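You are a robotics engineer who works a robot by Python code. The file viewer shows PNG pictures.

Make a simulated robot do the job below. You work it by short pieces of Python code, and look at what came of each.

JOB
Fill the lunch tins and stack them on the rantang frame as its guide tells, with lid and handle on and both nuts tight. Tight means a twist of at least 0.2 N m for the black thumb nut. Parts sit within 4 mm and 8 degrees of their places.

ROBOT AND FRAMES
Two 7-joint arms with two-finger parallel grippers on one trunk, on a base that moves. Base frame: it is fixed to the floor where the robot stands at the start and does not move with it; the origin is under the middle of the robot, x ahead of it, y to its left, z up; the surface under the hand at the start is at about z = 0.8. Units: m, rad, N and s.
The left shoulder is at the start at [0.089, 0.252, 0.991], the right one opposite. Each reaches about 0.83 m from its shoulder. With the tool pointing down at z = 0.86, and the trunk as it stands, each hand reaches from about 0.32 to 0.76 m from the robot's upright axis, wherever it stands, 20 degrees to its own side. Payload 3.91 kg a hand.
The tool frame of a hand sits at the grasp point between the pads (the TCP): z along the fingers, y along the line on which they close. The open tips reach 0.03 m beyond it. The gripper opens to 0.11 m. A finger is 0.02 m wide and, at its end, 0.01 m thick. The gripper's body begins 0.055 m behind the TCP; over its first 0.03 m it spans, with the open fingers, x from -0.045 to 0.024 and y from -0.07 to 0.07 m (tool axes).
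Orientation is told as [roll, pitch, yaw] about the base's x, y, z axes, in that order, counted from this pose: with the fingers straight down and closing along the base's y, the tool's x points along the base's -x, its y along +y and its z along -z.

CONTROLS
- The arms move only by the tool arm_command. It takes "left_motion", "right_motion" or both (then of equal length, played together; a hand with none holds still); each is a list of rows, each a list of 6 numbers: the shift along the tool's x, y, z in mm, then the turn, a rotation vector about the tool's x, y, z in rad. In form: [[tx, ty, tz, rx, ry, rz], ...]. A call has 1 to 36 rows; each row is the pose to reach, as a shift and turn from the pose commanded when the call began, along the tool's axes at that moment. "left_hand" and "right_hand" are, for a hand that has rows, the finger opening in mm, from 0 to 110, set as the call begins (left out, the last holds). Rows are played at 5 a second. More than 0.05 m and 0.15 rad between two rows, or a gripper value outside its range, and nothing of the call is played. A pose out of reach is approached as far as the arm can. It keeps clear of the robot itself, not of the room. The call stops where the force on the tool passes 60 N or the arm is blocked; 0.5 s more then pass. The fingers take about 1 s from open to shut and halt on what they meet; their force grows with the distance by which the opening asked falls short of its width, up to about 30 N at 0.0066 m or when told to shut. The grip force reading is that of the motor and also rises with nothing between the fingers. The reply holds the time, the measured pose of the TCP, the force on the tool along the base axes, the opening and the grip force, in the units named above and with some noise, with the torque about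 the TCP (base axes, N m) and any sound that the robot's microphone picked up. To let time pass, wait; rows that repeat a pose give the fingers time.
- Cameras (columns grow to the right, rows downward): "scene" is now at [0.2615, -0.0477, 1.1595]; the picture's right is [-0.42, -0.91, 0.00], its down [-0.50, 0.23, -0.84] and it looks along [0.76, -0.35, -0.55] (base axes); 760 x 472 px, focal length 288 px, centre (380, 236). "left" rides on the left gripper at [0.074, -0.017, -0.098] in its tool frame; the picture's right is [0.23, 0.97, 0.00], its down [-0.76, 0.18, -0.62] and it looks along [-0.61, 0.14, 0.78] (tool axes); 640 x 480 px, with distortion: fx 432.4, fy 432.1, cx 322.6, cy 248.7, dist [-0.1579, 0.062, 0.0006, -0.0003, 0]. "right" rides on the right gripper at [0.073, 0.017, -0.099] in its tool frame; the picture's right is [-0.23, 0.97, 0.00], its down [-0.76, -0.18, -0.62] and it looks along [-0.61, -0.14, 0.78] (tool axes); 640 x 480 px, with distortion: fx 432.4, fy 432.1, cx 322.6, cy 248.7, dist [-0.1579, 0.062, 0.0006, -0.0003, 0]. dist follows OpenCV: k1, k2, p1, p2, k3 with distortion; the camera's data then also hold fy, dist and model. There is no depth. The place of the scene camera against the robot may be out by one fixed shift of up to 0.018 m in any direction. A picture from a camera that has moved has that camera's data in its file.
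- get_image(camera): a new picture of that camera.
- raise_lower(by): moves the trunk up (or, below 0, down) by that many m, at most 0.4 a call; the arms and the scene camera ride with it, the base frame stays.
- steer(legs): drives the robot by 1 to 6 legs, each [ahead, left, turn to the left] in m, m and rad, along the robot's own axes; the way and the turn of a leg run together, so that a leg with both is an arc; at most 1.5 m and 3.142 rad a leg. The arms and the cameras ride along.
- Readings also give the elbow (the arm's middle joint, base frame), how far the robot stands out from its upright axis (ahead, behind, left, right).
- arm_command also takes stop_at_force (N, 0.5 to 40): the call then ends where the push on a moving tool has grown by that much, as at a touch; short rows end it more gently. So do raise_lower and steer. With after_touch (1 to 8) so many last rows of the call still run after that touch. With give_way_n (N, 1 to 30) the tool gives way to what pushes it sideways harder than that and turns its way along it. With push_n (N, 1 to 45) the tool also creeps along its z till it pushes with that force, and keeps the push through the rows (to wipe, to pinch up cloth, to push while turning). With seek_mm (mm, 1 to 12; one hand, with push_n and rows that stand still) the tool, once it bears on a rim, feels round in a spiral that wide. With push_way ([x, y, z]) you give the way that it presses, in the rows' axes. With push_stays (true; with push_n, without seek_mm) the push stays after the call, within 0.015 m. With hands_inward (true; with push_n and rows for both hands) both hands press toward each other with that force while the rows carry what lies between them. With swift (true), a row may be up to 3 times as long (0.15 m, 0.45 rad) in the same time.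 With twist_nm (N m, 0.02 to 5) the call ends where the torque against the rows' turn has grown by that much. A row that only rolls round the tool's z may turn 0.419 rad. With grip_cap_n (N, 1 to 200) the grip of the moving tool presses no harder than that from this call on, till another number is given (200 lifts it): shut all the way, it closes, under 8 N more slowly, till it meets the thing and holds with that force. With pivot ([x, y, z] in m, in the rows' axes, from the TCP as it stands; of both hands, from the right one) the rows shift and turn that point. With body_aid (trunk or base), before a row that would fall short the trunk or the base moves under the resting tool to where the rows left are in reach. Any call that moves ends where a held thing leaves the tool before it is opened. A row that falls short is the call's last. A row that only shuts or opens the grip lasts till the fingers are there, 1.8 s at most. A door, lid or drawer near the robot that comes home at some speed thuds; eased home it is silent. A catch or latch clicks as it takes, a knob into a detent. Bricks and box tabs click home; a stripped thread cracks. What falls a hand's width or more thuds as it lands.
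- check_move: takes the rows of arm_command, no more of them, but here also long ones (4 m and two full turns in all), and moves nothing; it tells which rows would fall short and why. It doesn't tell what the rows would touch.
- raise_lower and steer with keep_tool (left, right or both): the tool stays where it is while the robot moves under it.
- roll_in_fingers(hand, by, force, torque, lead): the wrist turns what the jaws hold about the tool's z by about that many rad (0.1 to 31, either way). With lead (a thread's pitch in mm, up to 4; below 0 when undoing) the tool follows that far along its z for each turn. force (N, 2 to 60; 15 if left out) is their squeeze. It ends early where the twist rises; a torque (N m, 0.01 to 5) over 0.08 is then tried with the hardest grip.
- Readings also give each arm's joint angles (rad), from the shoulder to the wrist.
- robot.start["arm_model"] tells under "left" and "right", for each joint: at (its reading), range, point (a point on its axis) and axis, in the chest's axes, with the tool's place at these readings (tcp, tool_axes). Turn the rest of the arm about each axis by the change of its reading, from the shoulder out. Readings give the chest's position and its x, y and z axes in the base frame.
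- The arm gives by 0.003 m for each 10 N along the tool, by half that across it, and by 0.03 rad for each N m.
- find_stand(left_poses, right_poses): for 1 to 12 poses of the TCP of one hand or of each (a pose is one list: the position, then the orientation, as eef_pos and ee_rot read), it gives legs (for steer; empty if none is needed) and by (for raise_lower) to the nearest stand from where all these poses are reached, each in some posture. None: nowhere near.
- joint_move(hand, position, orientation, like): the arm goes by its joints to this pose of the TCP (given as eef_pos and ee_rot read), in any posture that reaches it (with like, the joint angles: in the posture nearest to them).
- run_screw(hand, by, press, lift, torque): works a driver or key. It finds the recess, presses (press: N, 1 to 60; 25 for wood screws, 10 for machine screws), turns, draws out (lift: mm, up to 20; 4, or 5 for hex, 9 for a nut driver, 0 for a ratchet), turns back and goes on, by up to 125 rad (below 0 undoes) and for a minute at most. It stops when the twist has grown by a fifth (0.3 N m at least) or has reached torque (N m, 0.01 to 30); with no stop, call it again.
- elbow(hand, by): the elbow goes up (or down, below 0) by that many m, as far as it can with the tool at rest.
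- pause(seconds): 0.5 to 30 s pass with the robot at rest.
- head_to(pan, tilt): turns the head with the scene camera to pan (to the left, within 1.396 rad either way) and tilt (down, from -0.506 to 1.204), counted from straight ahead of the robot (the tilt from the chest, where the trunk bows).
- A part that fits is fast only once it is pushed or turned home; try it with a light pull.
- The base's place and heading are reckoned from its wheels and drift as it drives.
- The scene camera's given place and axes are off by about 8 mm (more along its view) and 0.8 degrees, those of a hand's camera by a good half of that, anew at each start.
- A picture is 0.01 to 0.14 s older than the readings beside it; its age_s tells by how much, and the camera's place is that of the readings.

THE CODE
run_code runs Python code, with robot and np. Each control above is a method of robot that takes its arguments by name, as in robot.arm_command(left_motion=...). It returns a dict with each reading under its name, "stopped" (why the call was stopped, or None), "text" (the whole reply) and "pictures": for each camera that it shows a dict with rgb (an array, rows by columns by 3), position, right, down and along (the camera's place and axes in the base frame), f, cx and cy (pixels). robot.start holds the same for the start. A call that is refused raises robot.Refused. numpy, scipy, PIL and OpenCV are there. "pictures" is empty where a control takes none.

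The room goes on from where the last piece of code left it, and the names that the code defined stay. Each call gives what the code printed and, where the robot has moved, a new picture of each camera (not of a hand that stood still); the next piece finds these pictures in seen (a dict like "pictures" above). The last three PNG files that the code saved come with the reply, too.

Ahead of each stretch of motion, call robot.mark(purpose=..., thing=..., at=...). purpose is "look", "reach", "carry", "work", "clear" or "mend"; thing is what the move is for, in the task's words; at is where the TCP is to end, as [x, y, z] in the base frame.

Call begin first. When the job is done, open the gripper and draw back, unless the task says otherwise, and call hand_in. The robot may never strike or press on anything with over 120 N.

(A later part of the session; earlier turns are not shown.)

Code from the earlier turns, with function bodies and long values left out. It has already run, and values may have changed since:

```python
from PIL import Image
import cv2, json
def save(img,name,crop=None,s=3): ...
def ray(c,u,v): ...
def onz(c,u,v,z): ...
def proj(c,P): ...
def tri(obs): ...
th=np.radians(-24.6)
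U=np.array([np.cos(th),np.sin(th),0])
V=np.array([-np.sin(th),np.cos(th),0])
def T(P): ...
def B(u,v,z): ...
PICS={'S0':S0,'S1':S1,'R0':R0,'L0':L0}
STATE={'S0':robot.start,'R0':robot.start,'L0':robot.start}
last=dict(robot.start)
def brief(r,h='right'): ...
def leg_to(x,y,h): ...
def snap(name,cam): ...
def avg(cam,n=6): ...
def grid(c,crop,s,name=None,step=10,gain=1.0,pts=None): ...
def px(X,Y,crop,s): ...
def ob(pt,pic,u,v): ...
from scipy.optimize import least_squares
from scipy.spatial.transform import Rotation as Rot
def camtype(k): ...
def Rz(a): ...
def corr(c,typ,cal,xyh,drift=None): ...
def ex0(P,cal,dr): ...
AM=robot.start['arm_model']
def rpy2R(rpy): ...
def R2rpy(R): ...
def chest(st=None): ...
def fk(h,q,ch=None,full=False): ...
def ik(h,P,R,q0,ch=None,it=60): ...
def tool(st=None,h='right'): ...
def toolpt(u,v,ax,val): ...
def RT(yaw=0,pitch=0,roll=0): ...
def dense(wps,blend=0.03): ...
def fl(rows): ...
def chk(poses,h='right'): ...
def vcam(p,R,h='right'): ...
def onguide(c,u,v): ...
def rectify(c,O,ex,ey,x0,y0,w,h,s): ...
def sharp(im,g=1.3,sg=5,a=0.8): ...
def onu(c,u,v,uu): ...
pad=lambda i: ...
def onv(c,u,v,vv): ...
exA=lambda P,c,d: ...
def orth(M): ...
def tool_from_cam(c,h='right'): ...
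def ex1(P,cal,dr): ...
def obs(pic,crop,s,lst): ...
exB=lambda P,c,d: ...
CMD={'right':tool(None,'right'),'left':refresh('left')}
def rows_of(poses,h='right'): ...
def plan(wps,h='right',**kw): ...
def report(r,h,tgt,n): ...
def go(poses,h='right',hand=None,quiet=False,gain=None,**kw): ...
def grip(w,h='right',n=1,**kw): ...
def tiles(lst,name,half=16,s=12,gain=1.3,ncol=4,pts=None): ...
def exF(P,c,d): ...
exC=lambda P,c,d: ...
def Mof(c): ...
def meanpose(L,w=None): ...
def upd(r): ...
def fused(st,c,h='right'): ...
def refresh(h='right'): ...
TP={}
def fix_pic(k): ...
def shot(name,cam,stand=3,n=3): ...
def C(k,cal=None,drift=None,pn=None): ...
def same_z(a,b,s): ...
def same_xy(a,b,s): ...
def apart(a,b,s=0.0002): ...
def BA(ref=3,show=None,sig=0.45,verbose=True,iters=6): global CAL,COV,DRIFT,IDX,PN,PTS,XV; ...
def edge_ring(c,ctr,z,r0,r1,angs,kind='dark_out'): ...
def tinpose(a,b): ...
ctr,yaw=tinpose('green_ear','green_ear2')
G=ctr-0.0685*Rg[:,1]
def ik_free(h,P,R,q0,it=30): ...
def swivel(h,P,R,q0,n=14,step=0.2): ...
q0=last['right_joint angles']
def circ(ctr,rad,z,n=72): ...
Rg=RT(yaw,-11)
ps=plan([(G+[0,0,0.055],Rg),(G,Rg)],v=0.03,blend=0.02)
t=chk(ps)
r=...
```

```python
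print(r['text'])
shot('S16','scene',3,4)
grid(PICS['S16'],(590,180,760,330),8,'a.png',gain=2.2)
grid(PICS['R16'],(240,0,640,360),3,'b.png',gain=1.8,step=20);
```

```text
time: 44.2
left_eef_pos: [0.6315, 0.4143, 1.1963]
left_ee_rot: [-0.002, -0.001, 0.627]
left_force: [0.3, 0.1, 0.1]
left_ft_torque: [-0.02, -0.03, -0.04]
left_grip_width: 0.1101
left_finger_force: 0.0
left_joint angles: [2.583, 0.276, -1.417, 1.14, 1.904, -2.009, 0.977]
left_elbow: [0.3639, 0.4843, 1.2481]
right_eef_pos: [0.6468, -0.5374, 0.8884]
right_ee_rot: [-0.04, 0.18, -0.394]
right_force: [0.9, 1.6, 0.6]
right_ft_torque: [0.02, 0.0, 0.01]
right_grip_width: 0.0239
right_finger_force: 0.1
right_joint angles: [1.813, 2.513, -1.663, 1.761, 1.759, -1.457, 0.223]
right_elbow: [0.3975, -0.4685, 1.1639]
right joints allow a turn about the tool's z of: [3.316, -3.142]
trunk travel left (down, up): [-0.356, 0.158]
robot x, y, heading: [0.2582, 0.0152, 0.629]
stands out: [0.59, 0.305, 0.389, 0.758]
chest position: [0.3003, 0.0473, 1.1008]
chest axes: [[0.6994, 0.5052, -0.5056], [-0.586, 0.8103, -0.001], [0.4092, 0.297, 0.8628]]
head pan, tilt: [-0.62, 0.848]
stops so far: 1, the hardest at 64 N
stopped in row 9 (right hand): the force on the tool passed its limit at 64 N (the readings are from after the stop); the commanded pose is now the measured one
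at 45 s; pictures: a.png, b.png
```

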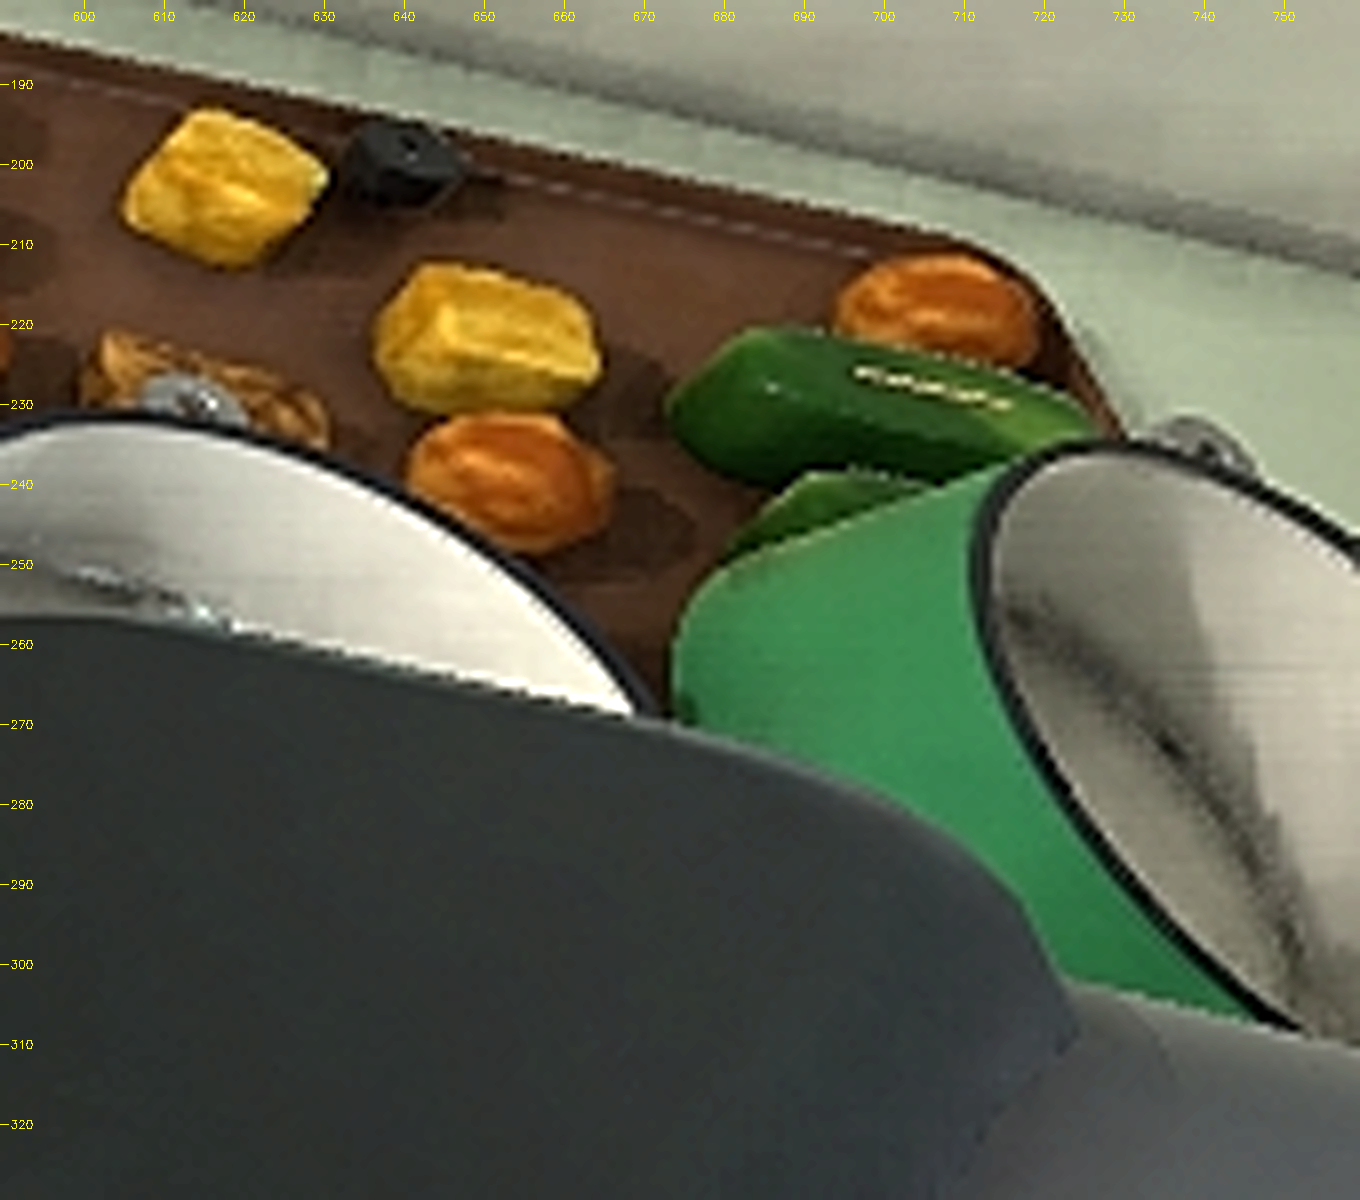

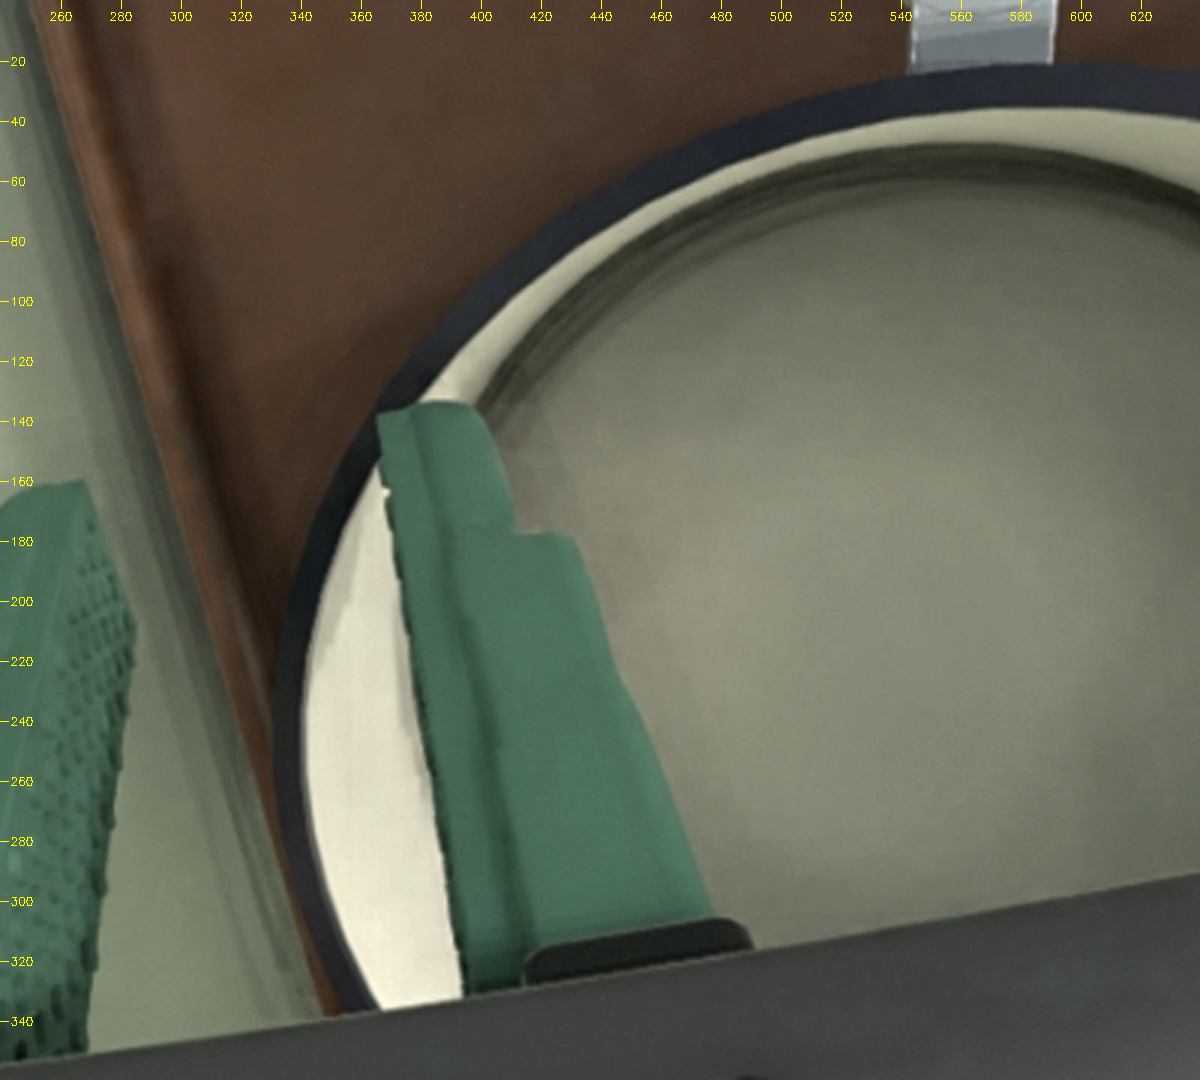

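```python
inner=[px(X,Y,(240,0),3) for X,Y in [(1195,118),(1050,108),(900,121),(750,160),(620,226),(500,312),(425,398),(370,475),(325,570),(305,680),(306,790),(330,900),(378,1003)]]
outer=[px(X,Y,(240,0),3) for X,Y in [(1195,70),(1050,64),(880,80),(720,122),(580,197),(460,295),(340,455),(290,580),(272,720),(290,880),(335,1005)]]
sc=[px(X,Y,(590,180),8) for X,Y in [(1355,550),(1260,490),(1120,447),(1040,460),(990,510),(980,570),(1000,680),(1060,790),(1160,915),(1285,1022)]]
def circ_res(c,pts,ctr,n,rad):
    out=[]
    for uv in pts:
        o,d=ray(c,*uv); X=o+d*((ctr-o)@n)/(d@n); out.append(np.linalg.norm(X-ctr)-rad)
    return out
def f(x):
    ctr_=x[:3]; n=x[3]*U+x[4]*V+np.array([0,0,1]); n/=np.linalg.norm(n)
    return np.array(circ_res(C('R16'),inner,ctr_,n,0.0672)+circ_res(C('R16'),outer,ctr_,n,0.0706)+[e*0.4 for e in circ_res(C('S16'),sc,ctr_,n,0.0688)])
s_=least_squares(f,[*B(0.81,-0.16,0.885),0,-0.3]); x=s_.x; n=x[3]*U+x[4]*V+np.array([0,0,1]); n/=np.linalg.norm(n)
print(T(x[:3]),T(n),np.degrees(np.arccos(n[2])),(1000*s_.fun).round(1))
p,R=tool()
for sx in [1,-1]:
  for sy in [1,-1]:
    for th_ in [0,0.009]:
      X=p+R@np.array([sx*0.01,sy*(0.012+th_),0.03]); d=X-x[:3]; print(sx,sy,th_,T(X),'height over rim',round(1000*d@n,1),'radius',round(1000*np.linalg.norm(d-n*(d@n)),1))
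o,d=ray(C('S16'),*px(1205,450,(590,180),8)); c0=x[:3]-n*0.01; X=o+d*((c0-o)@n)/(d@n); print('ear',T(X),np.linalg.norm(X-c0))
lo=-(np.array([0,0,1])-n*n[2]); lo/=np.linalg.norm(lo); print('lowest bottom pt',T(x[:3]-0.053*n+0.066*lo))
```

```text
[ 0.8408 -0.156   0.8806] [-0.1535 -0.2644  0.9521] 17.8004564752406 [-0.1 -0.2 -0.2 -0.1 -0.4 -0.1 -0.4  0.1  0.4 -0.1 -0.4 -0.8 -1.3 -0.1 -0.2 -0.   0.5  0.4  0.4  0.5  0.4  0.1  0.2  0.9  0.2  0.3  0.  -0.2 -0.1
 -0.1  0.4  0.1 -0.  -0.5]
1 1 0 [ 0.7962 -0.2097  0.8605] height over rim 1.9 radius 72.7
1 1 0.009 [ 0.7958 -0.2008  0.8602] height over rim -0.7 radius 66.7
1 -1 0 [ 0.7972 -0.2337  0.8614] height over rim 8.9 radius 90.7
1 -1 0.009 [ 0.7976 -0.2427  0.8617] height over rim 11.5 radius 98.0
-1 1 0 [ 0.8158 -0.209   0.8569] height over rim -4.7 radius 63.1
-1 1 0.009 [ 0.8154 -0.2     0.8566] height over rim -7.4 radius 55.8
-1 -1 0 [ 0.8169 -0.233   0.8578] height over rim 2.3 radius 83.8
-1 -1 0.009 [ 0.8173 -0.242   0.8581] height over rim 4.9 radius 91.8
ear [ 0.9305 -0.1612  0.8831] 0.0893807908627003
lowest bottom pt [ 0.8173 -0.1963  0.81  ]
at 45 s; pictures: none, as the robot has not moved
```

```python
p,R=tool(); CMD['right']=(p,R)
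tg=p+0.009*U+0.022*V
robot.mark(purpose="mend", thing="green tin", at=[*tg])
ps=plan([(tg,R)],v=0.004,ease=(0.6,0.6))
t=chk(ps); print(len(ps),t)
r=go(ps,stop_at_force=6); shot('R17','right',3,3); shot('S17','scene',3,3)
grid(PICS['S17'],(590,180,760,330),7,'a.png',gain=2.2);
```

```text
7 every row is in reach
stopped: stopped in row 5 (right hand): the force on the tool changed by as much as was asked; the commanded pose now lies on the row's line, as far along as the tool got | t 46.2 F [-0.2  0.8  7.7] M [0.09 0.14 0.  ] w 0.027 ff 0.2 | q [1.808, 2.499, -1.648, 1.765, 1.773, -1.464, 0.234] elbow [ 0.559 -0.259  1.164]
  T [ 0.8174 -0.2116  0.8918] err mm [ -3.5 -13.6   3.2] deg [0.4  0.07 0.4 ] rows 7 read-cam [-0.7  0.1  0.7] chest z 1.0999
   ['stops so far: 1, the hardest at 64 N']
at 46 s; pictures: scene, right, a.png
```

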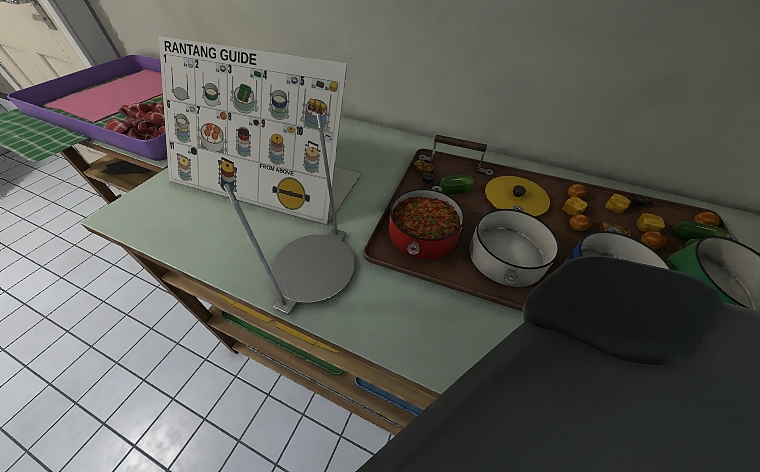

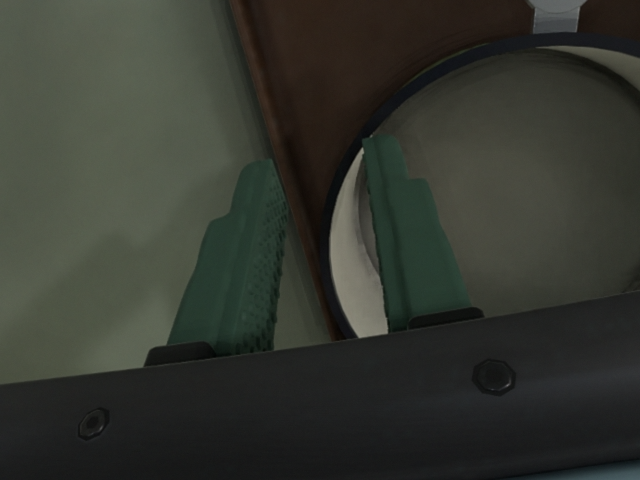

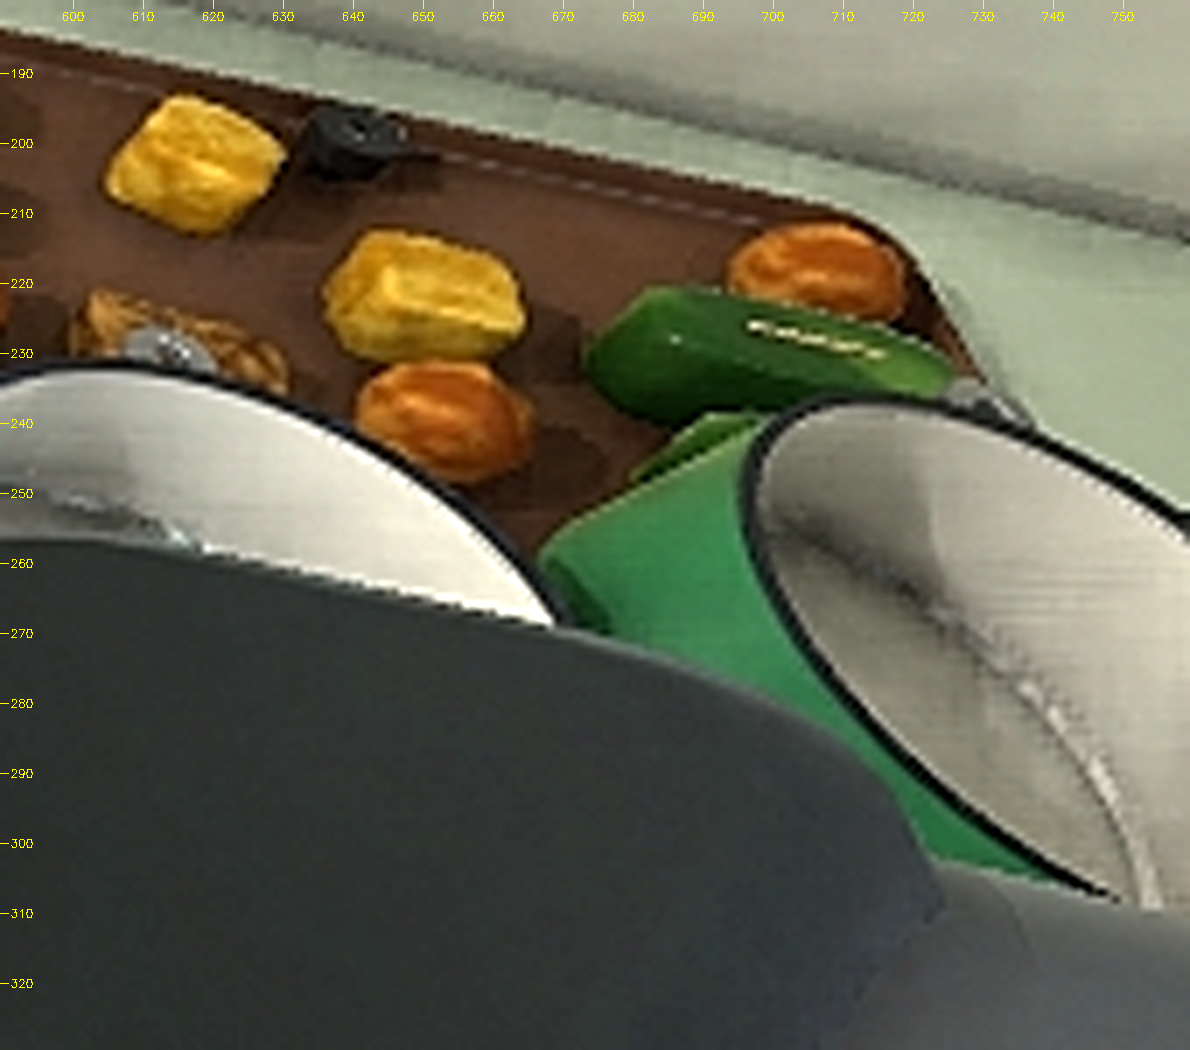

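```python
p,R=tool(); CMD['right']=(p,R)
tg1=p+0.006*U+0.006*V+[0,0,0.008]; tg2=p+0.012*U+0.012*V+[0,0,0.025]
robot.mark(purpose="mend", thing="green tin", at=[*tg2])
ps=plan([(tg1,R),(tg2,R)],v=0.004,ease=(0.6,0.6),blend=0.003)
t=chk(ps); print(len(ps),t)
r=go(ps,stop_at_force=12); shot('R18','right',3,3); shot('S18','scene',3,3)
grid(PICS['S18'],(590,180,760,330),7,'a.png',gain=2.2);
```

```text
9 every row is in reach
stopped: None | t 48.3 F [-0.9 -0.4 -0.7] M [-0.04 -0.01  0.02] w 0.0269 ff 0.1 | q [1.772, 2.477, -1.574, 1.761, 1.806, -1.504, 0.262] elbow [ 0.569 -0.253  1.168]
  T [ 0.8288 -0.199   0.9136] err mm [-0.6  0.6 -3.2] deg [-0.15 -0.07 -0.05] rows 9 read-cam [-0.1  0.2  0.6] chest z 1.0999
   ['stops so far: 1, the hardest at 64 N']
at 48 s; pictures: scene, right, a.png
```

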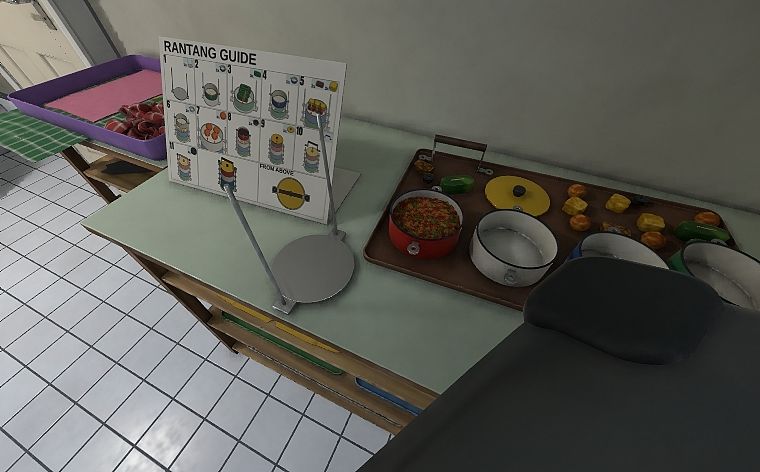

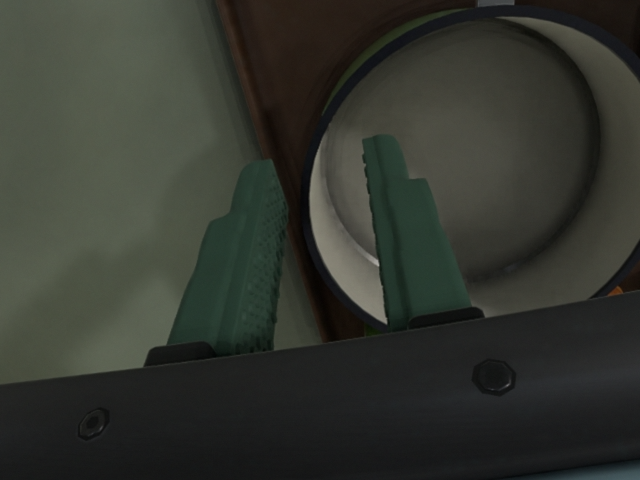

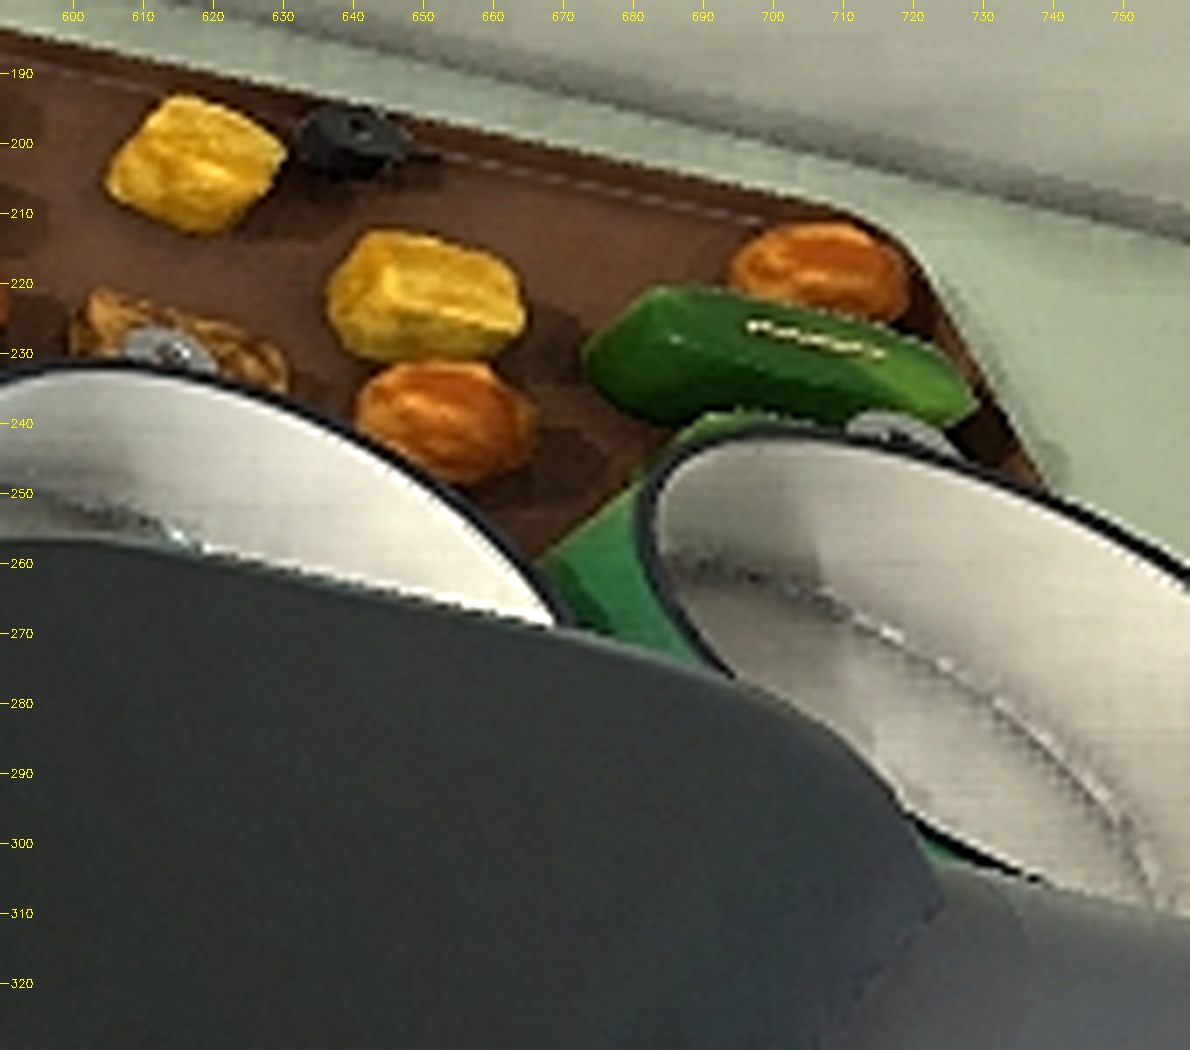

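```python
def rim_edges(c,ctr,n,rad=0.0672,win=0.004,mask=None,thr=0.5,step=4):
    img=cv2.cvtColor(c['rgb'],cv2.COLOR_RGB2GRAY).astype(np.float32); H,W=img.shape; out=[]
    e1=np.cross(V,n); e1/=np.linalg.norm(e1); e2=np.cross(n,e1); rs=np.arange(rad-win,rad+win,0.0001)
    for a in np.radians(np.arange(0,360,step)):
        P=ctr+rs[:,None]*(np.cos(a)*e1+np.sin(a)*e2)
        if ((P-c['position'])@c['along']).min()<0.03: continue
        uv=proj(c,P).astype(np.float32)
        if uv[:,0].min()<2 or uv[:,1].min()<2 or uv[:,0].max()>W-3 or uv[:,1].max()>H-3: continue
        if mask is not None and mask[uv[:,1].astype(int),uv[:,0].astype(int)].any(): continue
        pr=cv2.remap(img,uv[None,:,0],uv[None,:,1],cv2.INTER_CUBIC)[0]
        g=np.gradient(cv2.GaussianBlur(pr[None],(0,0),2)[0]); i=np.argmin(g)
        if 3<i<len(rs)-4 and g[i]<-thr: out.append(uv[i])
    return np.array(out)
def handmask(k):
    c=C(k); p,R=TP[k]; c=vcam(p,R); w=STATE[k]['right_grip_width']; m=np.zeros((480,640),np.uint8)
    for sy in [1,-1]:
        P=[p+R@np.array([sx*0.0115,sy*(w/2+t),z]) for sx in [1,-1] for t in [-0.001,0.016] for z in [0.032,-0.045]]
        cv2.fillConvexPoly(m,cv2.convexHull(proj(c,P).astype(np.int32)),1)
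    cv2.fillPoly(m,[np.array([[0,380],[320,340],[640,285],[640,480],[0,480]])],1)
    return m>0
def fit_rim(k,ctr,n=np.array([0,0,1.]),free=True,rad=0.0672,win=(0.008,0.003,0.002),zfix=False):
    c=C(k); m=handmask(k) if k in TP else None; x=np.array([*ctr,n@U/n[2],n@V/n[2]]); x0=x.copy()
    def un(x):
        n=x[3]*U+x[4]*V+np.array([0,0,1]); return x[:3],n/np.linalg.norm(n)
    for w in win:
        pts=rim_edges(c,*un(x),rad,w,m); rays=[ray(c,*uv) for uv in pts]; o=rays[0][0]; d=np.array([r_[1] for r_ in rays])
        def f(x):
            ct,n=un(x); X=o+d*(((ct-o)@n)/(d@n))[:,None]
            return np.concatenate([(np.linalg.norm(X-ct,axis=1)-rad)/0.0003,(x[3:]-x0[3:])/(0.3 if free else 1e-4),[(x[2]-x0[2])/(1e-5 if zfix else 0.02)]])
        s=least_squares(f,x,loss='cauchy',x_scale=0.01); x=s.x
    ct,n=un(x); print(k,'rim',T(ct),'n',T(n),'pts',len(pts),'med mm',np.median(np.abs(s.fun[:-3])*0.3).round(2)); return ct,n,pts
fit_rim('R15',np.array([*ctr[:2],0.863])); fit_rim('R15',np.array([*ctr[:2],0.863]),free=False)
ct,n,pts=fit_rim('R18',B(0.85,-0.135,0.863),win=(0.012,0.004,0.002))
ct2,n2,pts=fit_rim('R18',ct,free=False)
grid(PICS['R18'],(280,0,640,350),3,'a.png',gain=1.8,step=20,pts=pts)
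tiles([('R18',495,10),('R17',555,20)],'b.png',half=40,s=8,gain=1.8)
X=onz(C('S18'),718.2,242.2,0.8553); print(T(X),np.linalg.norm((X-ct2)[:2]),np.degrees(np.arctan2(*T(X-ct2)[1::-1])))
```

```text
R15 rim [ 0.8075 -0.1443  0.8631] n [0.0057 0.0011 1.    ] pts 76 med mm 0.08
R15 rim [ 0.8075 -0.1443  0.8629] n [ 0. -0.  1.] pts 76 med mm 0.09
R18 rim [ 0.8524 -0.1441  0.8634] n [ 0.0143 -0.0013  0.9999] pts 51 med mm 0.09
R18 rim [ 0.8523 -0.1441  0.863 ] n [0. 0. 1.] pts 50 med mm 0.1
0 R18 origin 455 0
1 R17 origin 515 0
[ 0.9363 -0.1524  0.8553] 0.08437993030015 -5.6497373668770665
at 48 s; pictures: a.png, b.png
```

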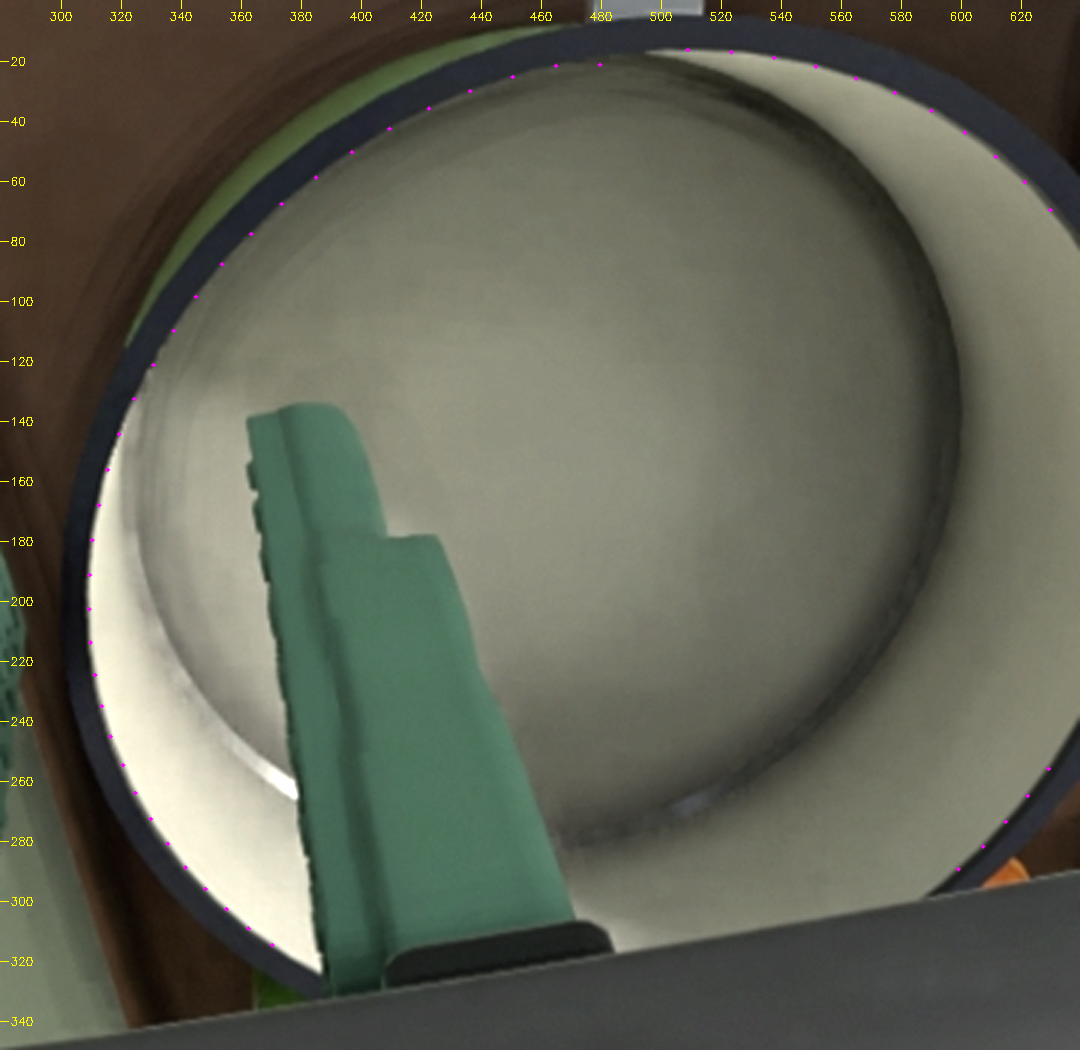

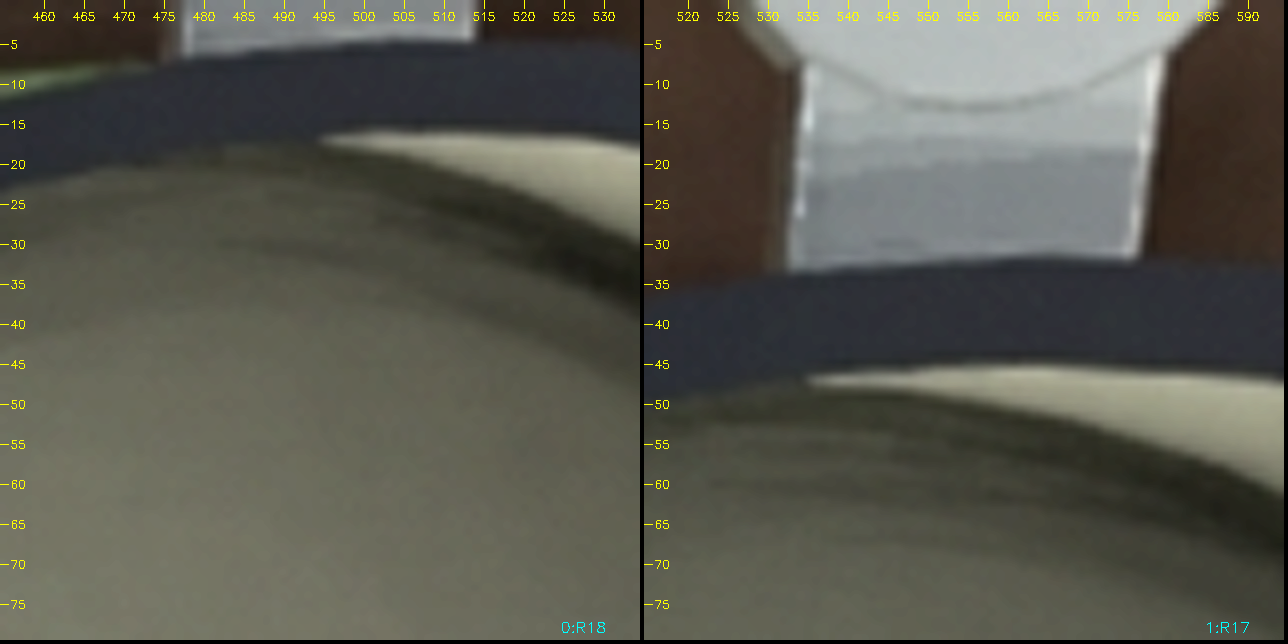

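```python
tiles([('R15',318,45)],'a.png',half=22,s=16,gain=1.8)
for z in [0.855,0.858,0.861]:
    a=onz(C('R18'),477.5,5,z); b=onz(C('R18'),513.8,2.5,z); m=(a+b)/2; d=T(ct2-m)
    print(z,np.linalg.norm(a-b).round(4),np.linalg.norm(d[:2]).round(4),np.degrees(np.arctan2(d[1],d[0])).round(2))
    a=onz(C('R15'),306.7,56.5,z); b=onz(C('R15'),329,52,z); m=(a+b)/2; d=T(ctr-m)
    print('   R15',np.linalg.norm(a-b).round(4),np.linalg.norm(d[:2]).round(4),np.degrees(np.arctan2(d[1],d[0])).round(2))
```

```text
0 R15 origin 296 23
0.855 0.012 0.0711 -6.15
   R15 0.0125 0.0711 3.41
0.858 0.0118 0.0711 -5.47
   R15 0.0124 0.071 3.25
0.861 0.0116 0.0711 -4.78
   R15 0.0122 0.0709 3.09
at 48 s; pictures: a.png
```

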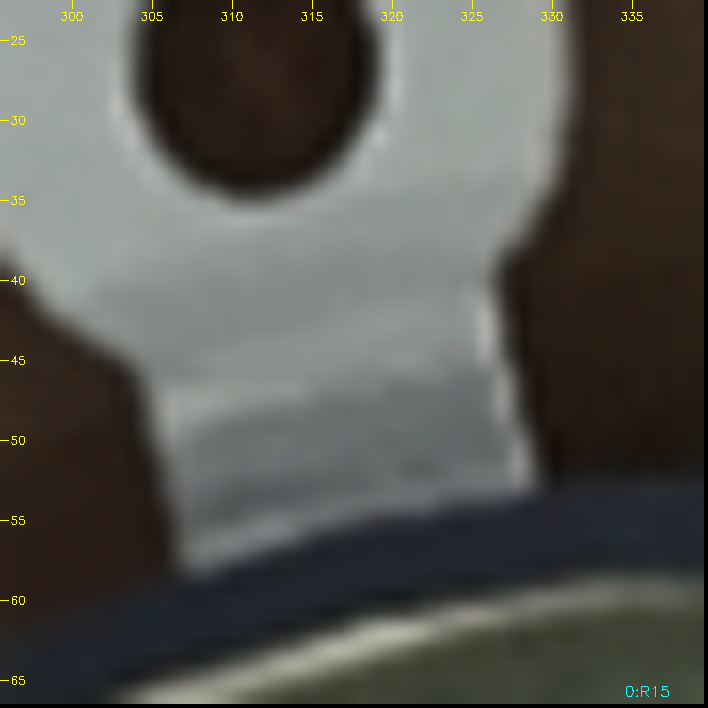

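```python
CMD['right']=tool()
ctr=np.array([*ct2[:2],0.8553]); yaw=-6.1; Rg=RT(yaw,-11); G=ctr-0.0685*Rg[:,1]; G[2]=0.861
robot.mark(purpose="reach", thing="green tin", at=[*G])
ps=plan([(G+[0,0,0.048],Rg)],v=0.015)
ps2=plan([(G,Rg)],v=0.008,start=ps[-1],ease=(1,0.5))
t=chk(ps+ps2); print(len(ps),len(ps2),t)
if t.startswith('every'):
    r=go(ps)
    if np.abs((tool()[0]-ps[-1][0])[:2]).max()<0.003:
        r=go(ps2,stop_at_force=5)
    shot('R19','right',3,3)
    grid(PICS['R19'],(100,0,640,380),2,'a.png',gain=1.6,step=20,pts=proj(C('R19'),circ(ctr,0.0672,0.863)))
```

```text
4 7 every row is in reach
stopped: None | t 49.5 F [-0.5  0.6  0. ] M [0.01 0.03 0.01] w 0.0269 ff 0.0 | q [1.782, 2.426, -1.599, 1.62, 1.866, -1.515, 0.323] elbow [ 0.582 -0.254  1.162]
  T [ 0.8448 -0.2127  0.909 ] err mm [-0.2 -0.5 -0. ] deg [-0.19  0.4  -0.52] rows 4 read-cam [ 0.  -0.   0.3] chest z 1.0999
   ['stops so far: 1, the hardest at 64 N']
stopped: None | t 51.9 F [0.4 0.7 0.3] M [-0.   -0.01  0.02] w 0.0269 ff 0.2 | q [1.85, 2.393, -1.73, 1.611, 1.813, -1.426, 0.328] elbow [ 0.59  -0.253  1.146]
  T [ 0.845  -0.2125  0.8607] err mm [-0.  -0.3 -0.3] deg [-0.2   0.37 -0.51] rows 7 read-cam [ 0.5 -0.2  1.2] chest z 1.1001
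   ['stops so far: 1, the hardest at 64 N']
at 52 s; pictures: scene, right, a.png
```

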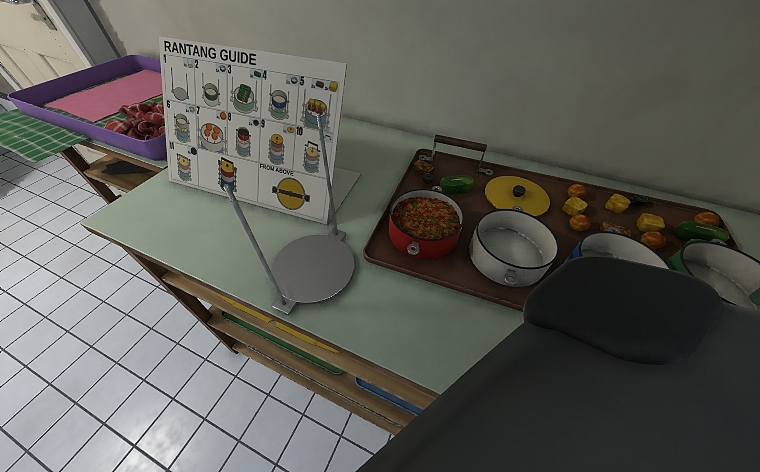

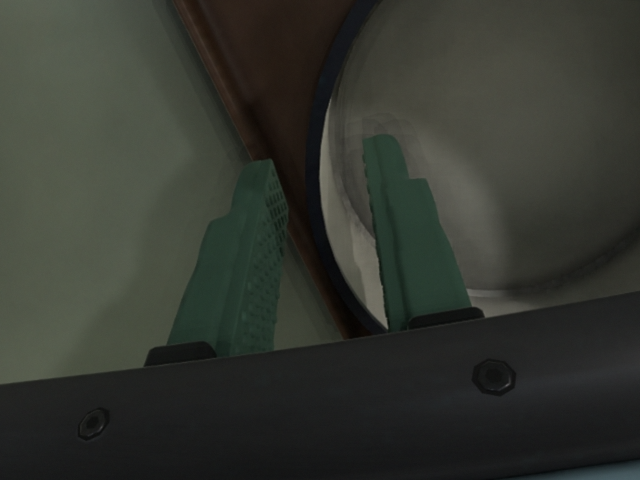

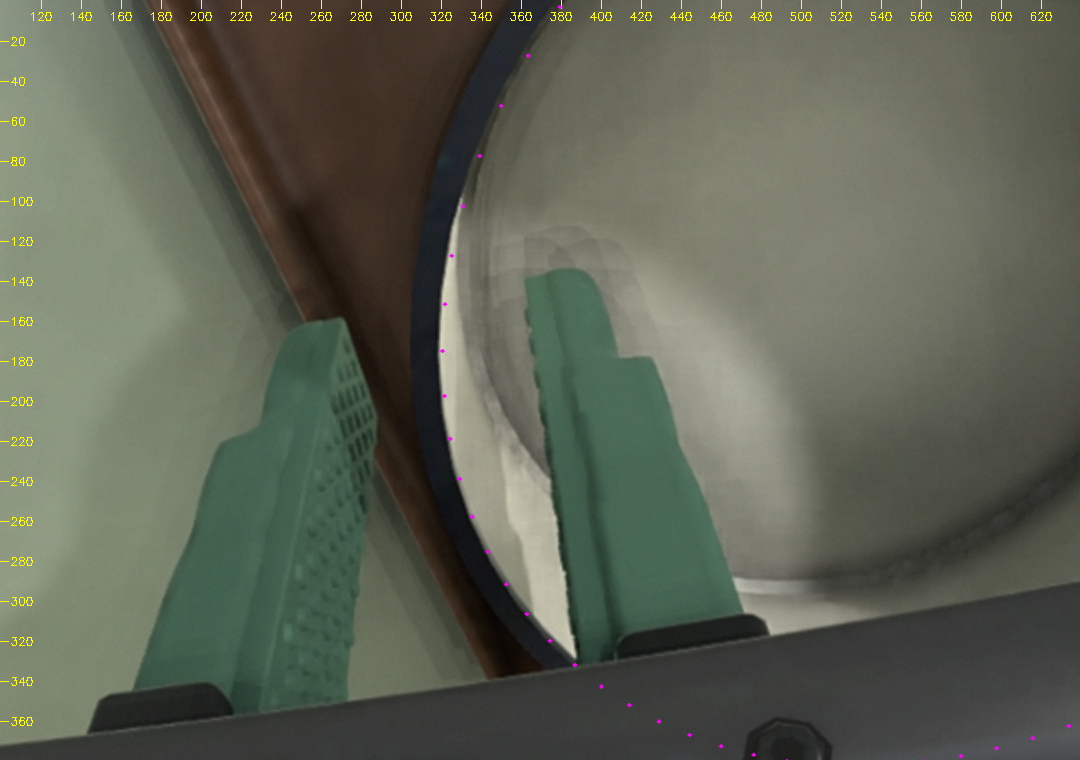

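```python
r=grip(0); shot('R20','right',3,3); shot('S20','scene',3,3)
robot.mark(purpose="carry", thing="green tin", at=[*B(0.613,0.435,0.857)])
p,R=CMD['right']
ps=plan([(p+[0,0,0.09],R)],v=0.025)
t=chk(ps); print(t)
if t.startswith('every'):
    r=go(ps); shot('R21','right',3,3); shot('S21','scene',3,3)
    a=PICS['R19']['rgb'].copy(); a[...,1]=PICS['R20']['rgb'][...,1]; a[...,2]=PICS['R21']['rgb'][...,2]
    Image.fromarray(np.hstack([grid(PICS[k],(240,0,640,360),1.3,gain=1.7,step=40) for k in ['R19','R20','R21']])).save('a.png')
    grid(PICS['S21'],(590,140,760,330),6,'b.png',gain=2.0)
```

```text
stopped: None | t 52.4 F [ 0.1 -1.4 -0.4] M [ 0.09 -0.   -0.02] w 0.0051 ff 29.8 | q [1.85, 2.393, -1.73, 1.609, 1.813, -1.426, 0.326] elbow [ 0.59  -0.253  1.146]
  T [ 0.8451 -0.2128  0.8607] err mm [ 0.1 -0.4 -0.2] deg [-0.08  0.23 -0.32] rows 1 read-cam [ 0.4 -0.1  1.2] chest z 1.1001
   ['stops so far: 1, the hardest at 64 N']
every row is in reach
stopped: None | t 54.3 F [ 0.5  0.6 -1.7] M [-0.09  0.05  0.02] w 0.005 ff 30.6 | q [1.749, 2.449, -1.489, 1.614, 1.888, -1.607, 0.325] elbow [ 0.577 -0.251  1.178]
  T [ 0.8445 -0.2138  0.9511] err mm [-0.5 -1.5  0.2] deg [-0.42  0.18 -0.31] rows 7 read-cam [-0.4 -0.4 -0.5] chest z 1.1033
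   ['stops so far: 1, the hardest at 64 N']
at 54 s; pictures: scene, right, a.png, b.png
```

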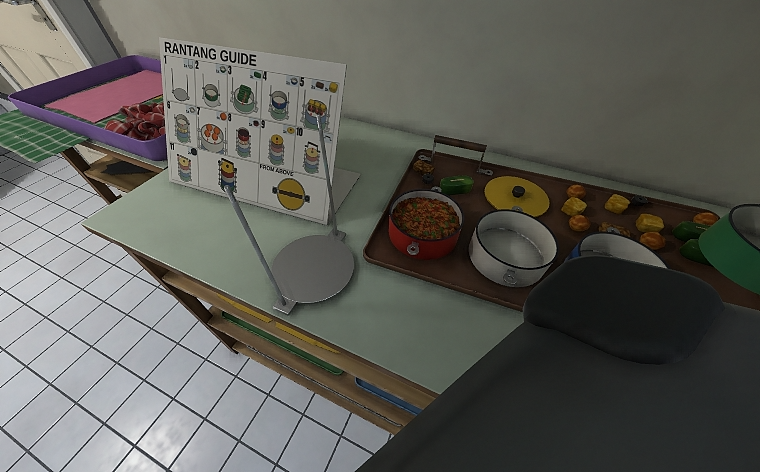

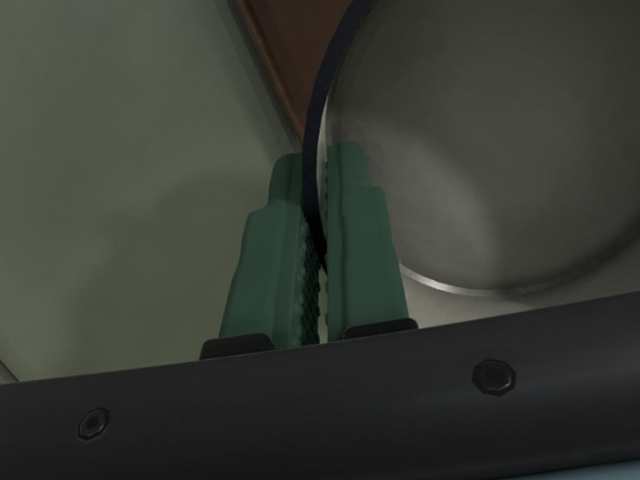

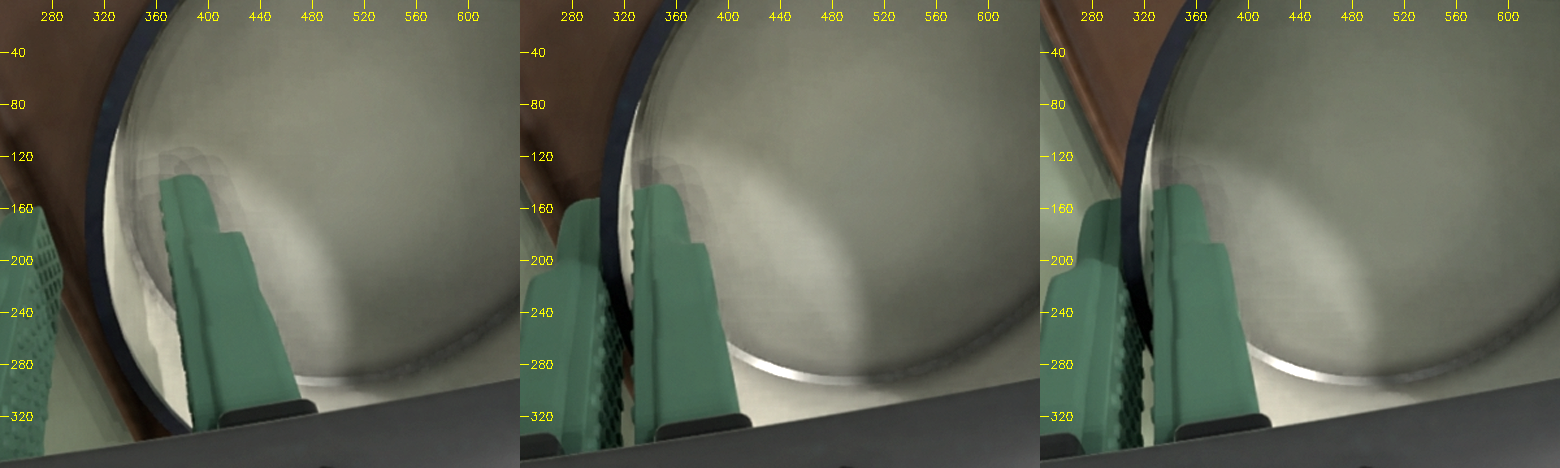

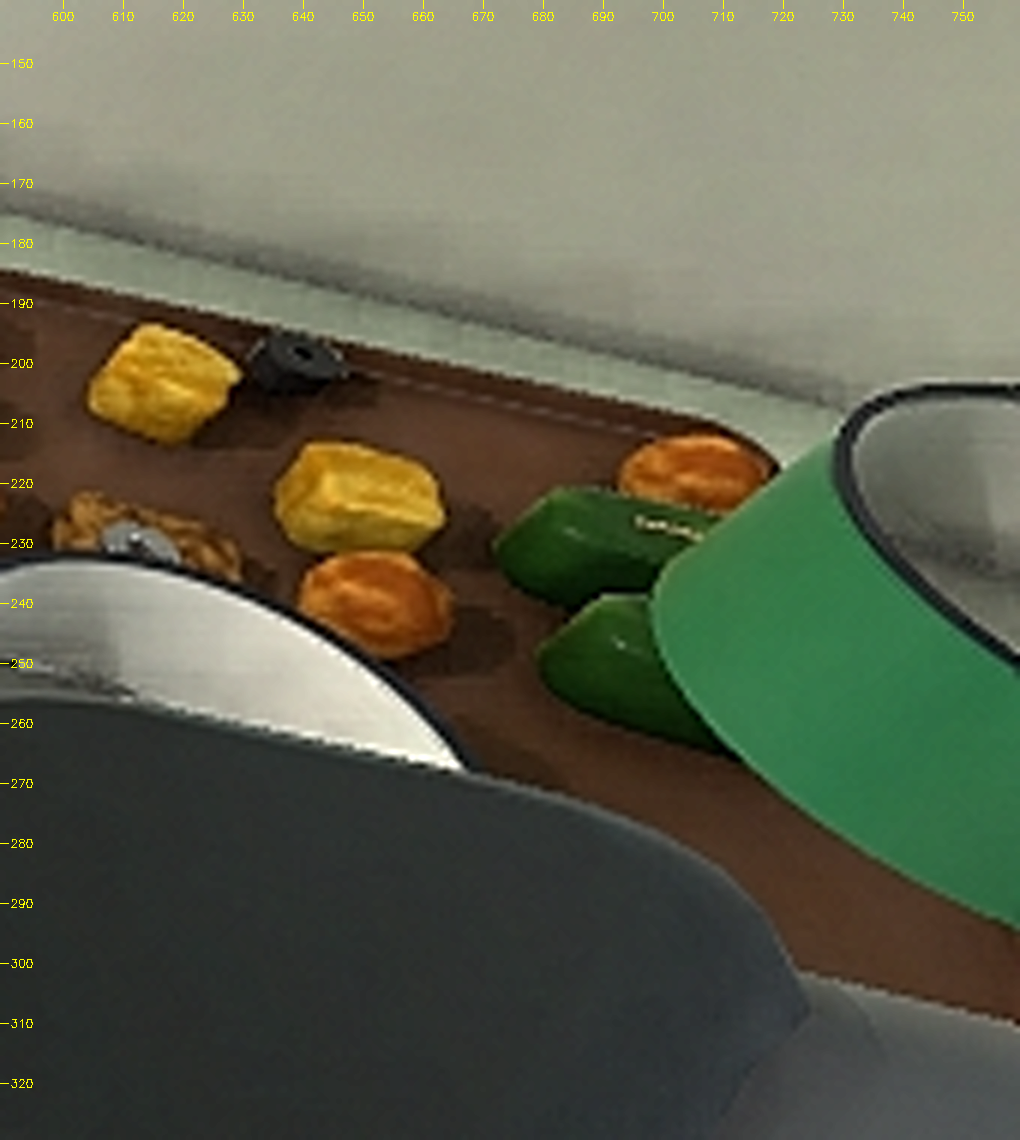

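```python
def inv_apply(pose,X): return pose[1].T@(X-pose[0])
ct,n,pts=fit_rim('R20',np.array([*ctr[:2],0.863]),free=False,zfix=True,win=(0.003,0.002))
ctG=np.array([*ct[:2],0.8553]); ctG=ctG+(ctr-ctG)@RT(yaw)[:,0]*RT(yaw)[:,0]*0.5
HOLD=(inv_apply(TP['R20'],ctG),TP['R20'][1].T@Rz(th+np.radians(yaw)))   # tin (ear plane centre) in the tool
print(HOLD[0])
def frame():
    c=(PTS['Rb_top']+PTS['Rf_top'])/2; d=PTS['Rb_top']-PTS['Rf_top']; return c,np.arctan2(d[1],d[0])
def tool_for(X,Rw):
    R=Rw@HOLD[1].T; return X-R@HOLD[0],R
fc,fa=frame(); print(T(fc),np.degrees(fa-th))
hp,hR=tool_for(fc+[0,0,0.013],Rz(fa)); print(T(hp))
robot.mark(purpose="carry", thing="green tin", at=[hp[0],hp[1],0.857])
ps=plan([(B(0.87,-0.03,1.04),RT(-3,-11)),(B(0.79,0.25,1.125),hR),(np.array([hp[0],hp[1],1.13]),hR),(hp,hR)],blend=0.035,v=0.04,ease=(0.3,0.18))
t=chk(ps); print(len(ps),t)
if t.startswith('every'):
    r=go(ps); shot('R22','right',3,3); shot('S22','scene',3,6)
```

```text
R20 rim [ 0.8535 -0.1467  0.863 ] n [0. 0. 1.] pts 7 med mm 0.17
[-0.001   0.0666  0.0051]
[0.6129 0.5039 1.0577] -0.19302835427360088
[0.6121 0.4373 1.0761]
24 every row is in reach
stopped: None | t 59.4 F [-0.1 -0.6 -2.2] M [-0.11 -0.02 -0.06] w 0.005 ff 29.9 | q [-0.286, 2.452, 1.082, 1.787, 2.311, -1.421, 1.986] elbow [0.751 0.146 1.273]
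  T [0.6121 0.4376 1.0759] err mm [-0.   0.2 -0.2] deg [-0.05  0.01 -0.23] rows 24 read-cam [-0.2 -0.3 -0.6] chest z 1.1012
   ['stops so far: 1, the hardest at 64 N']
at 59 s; pictures: scene, right
```

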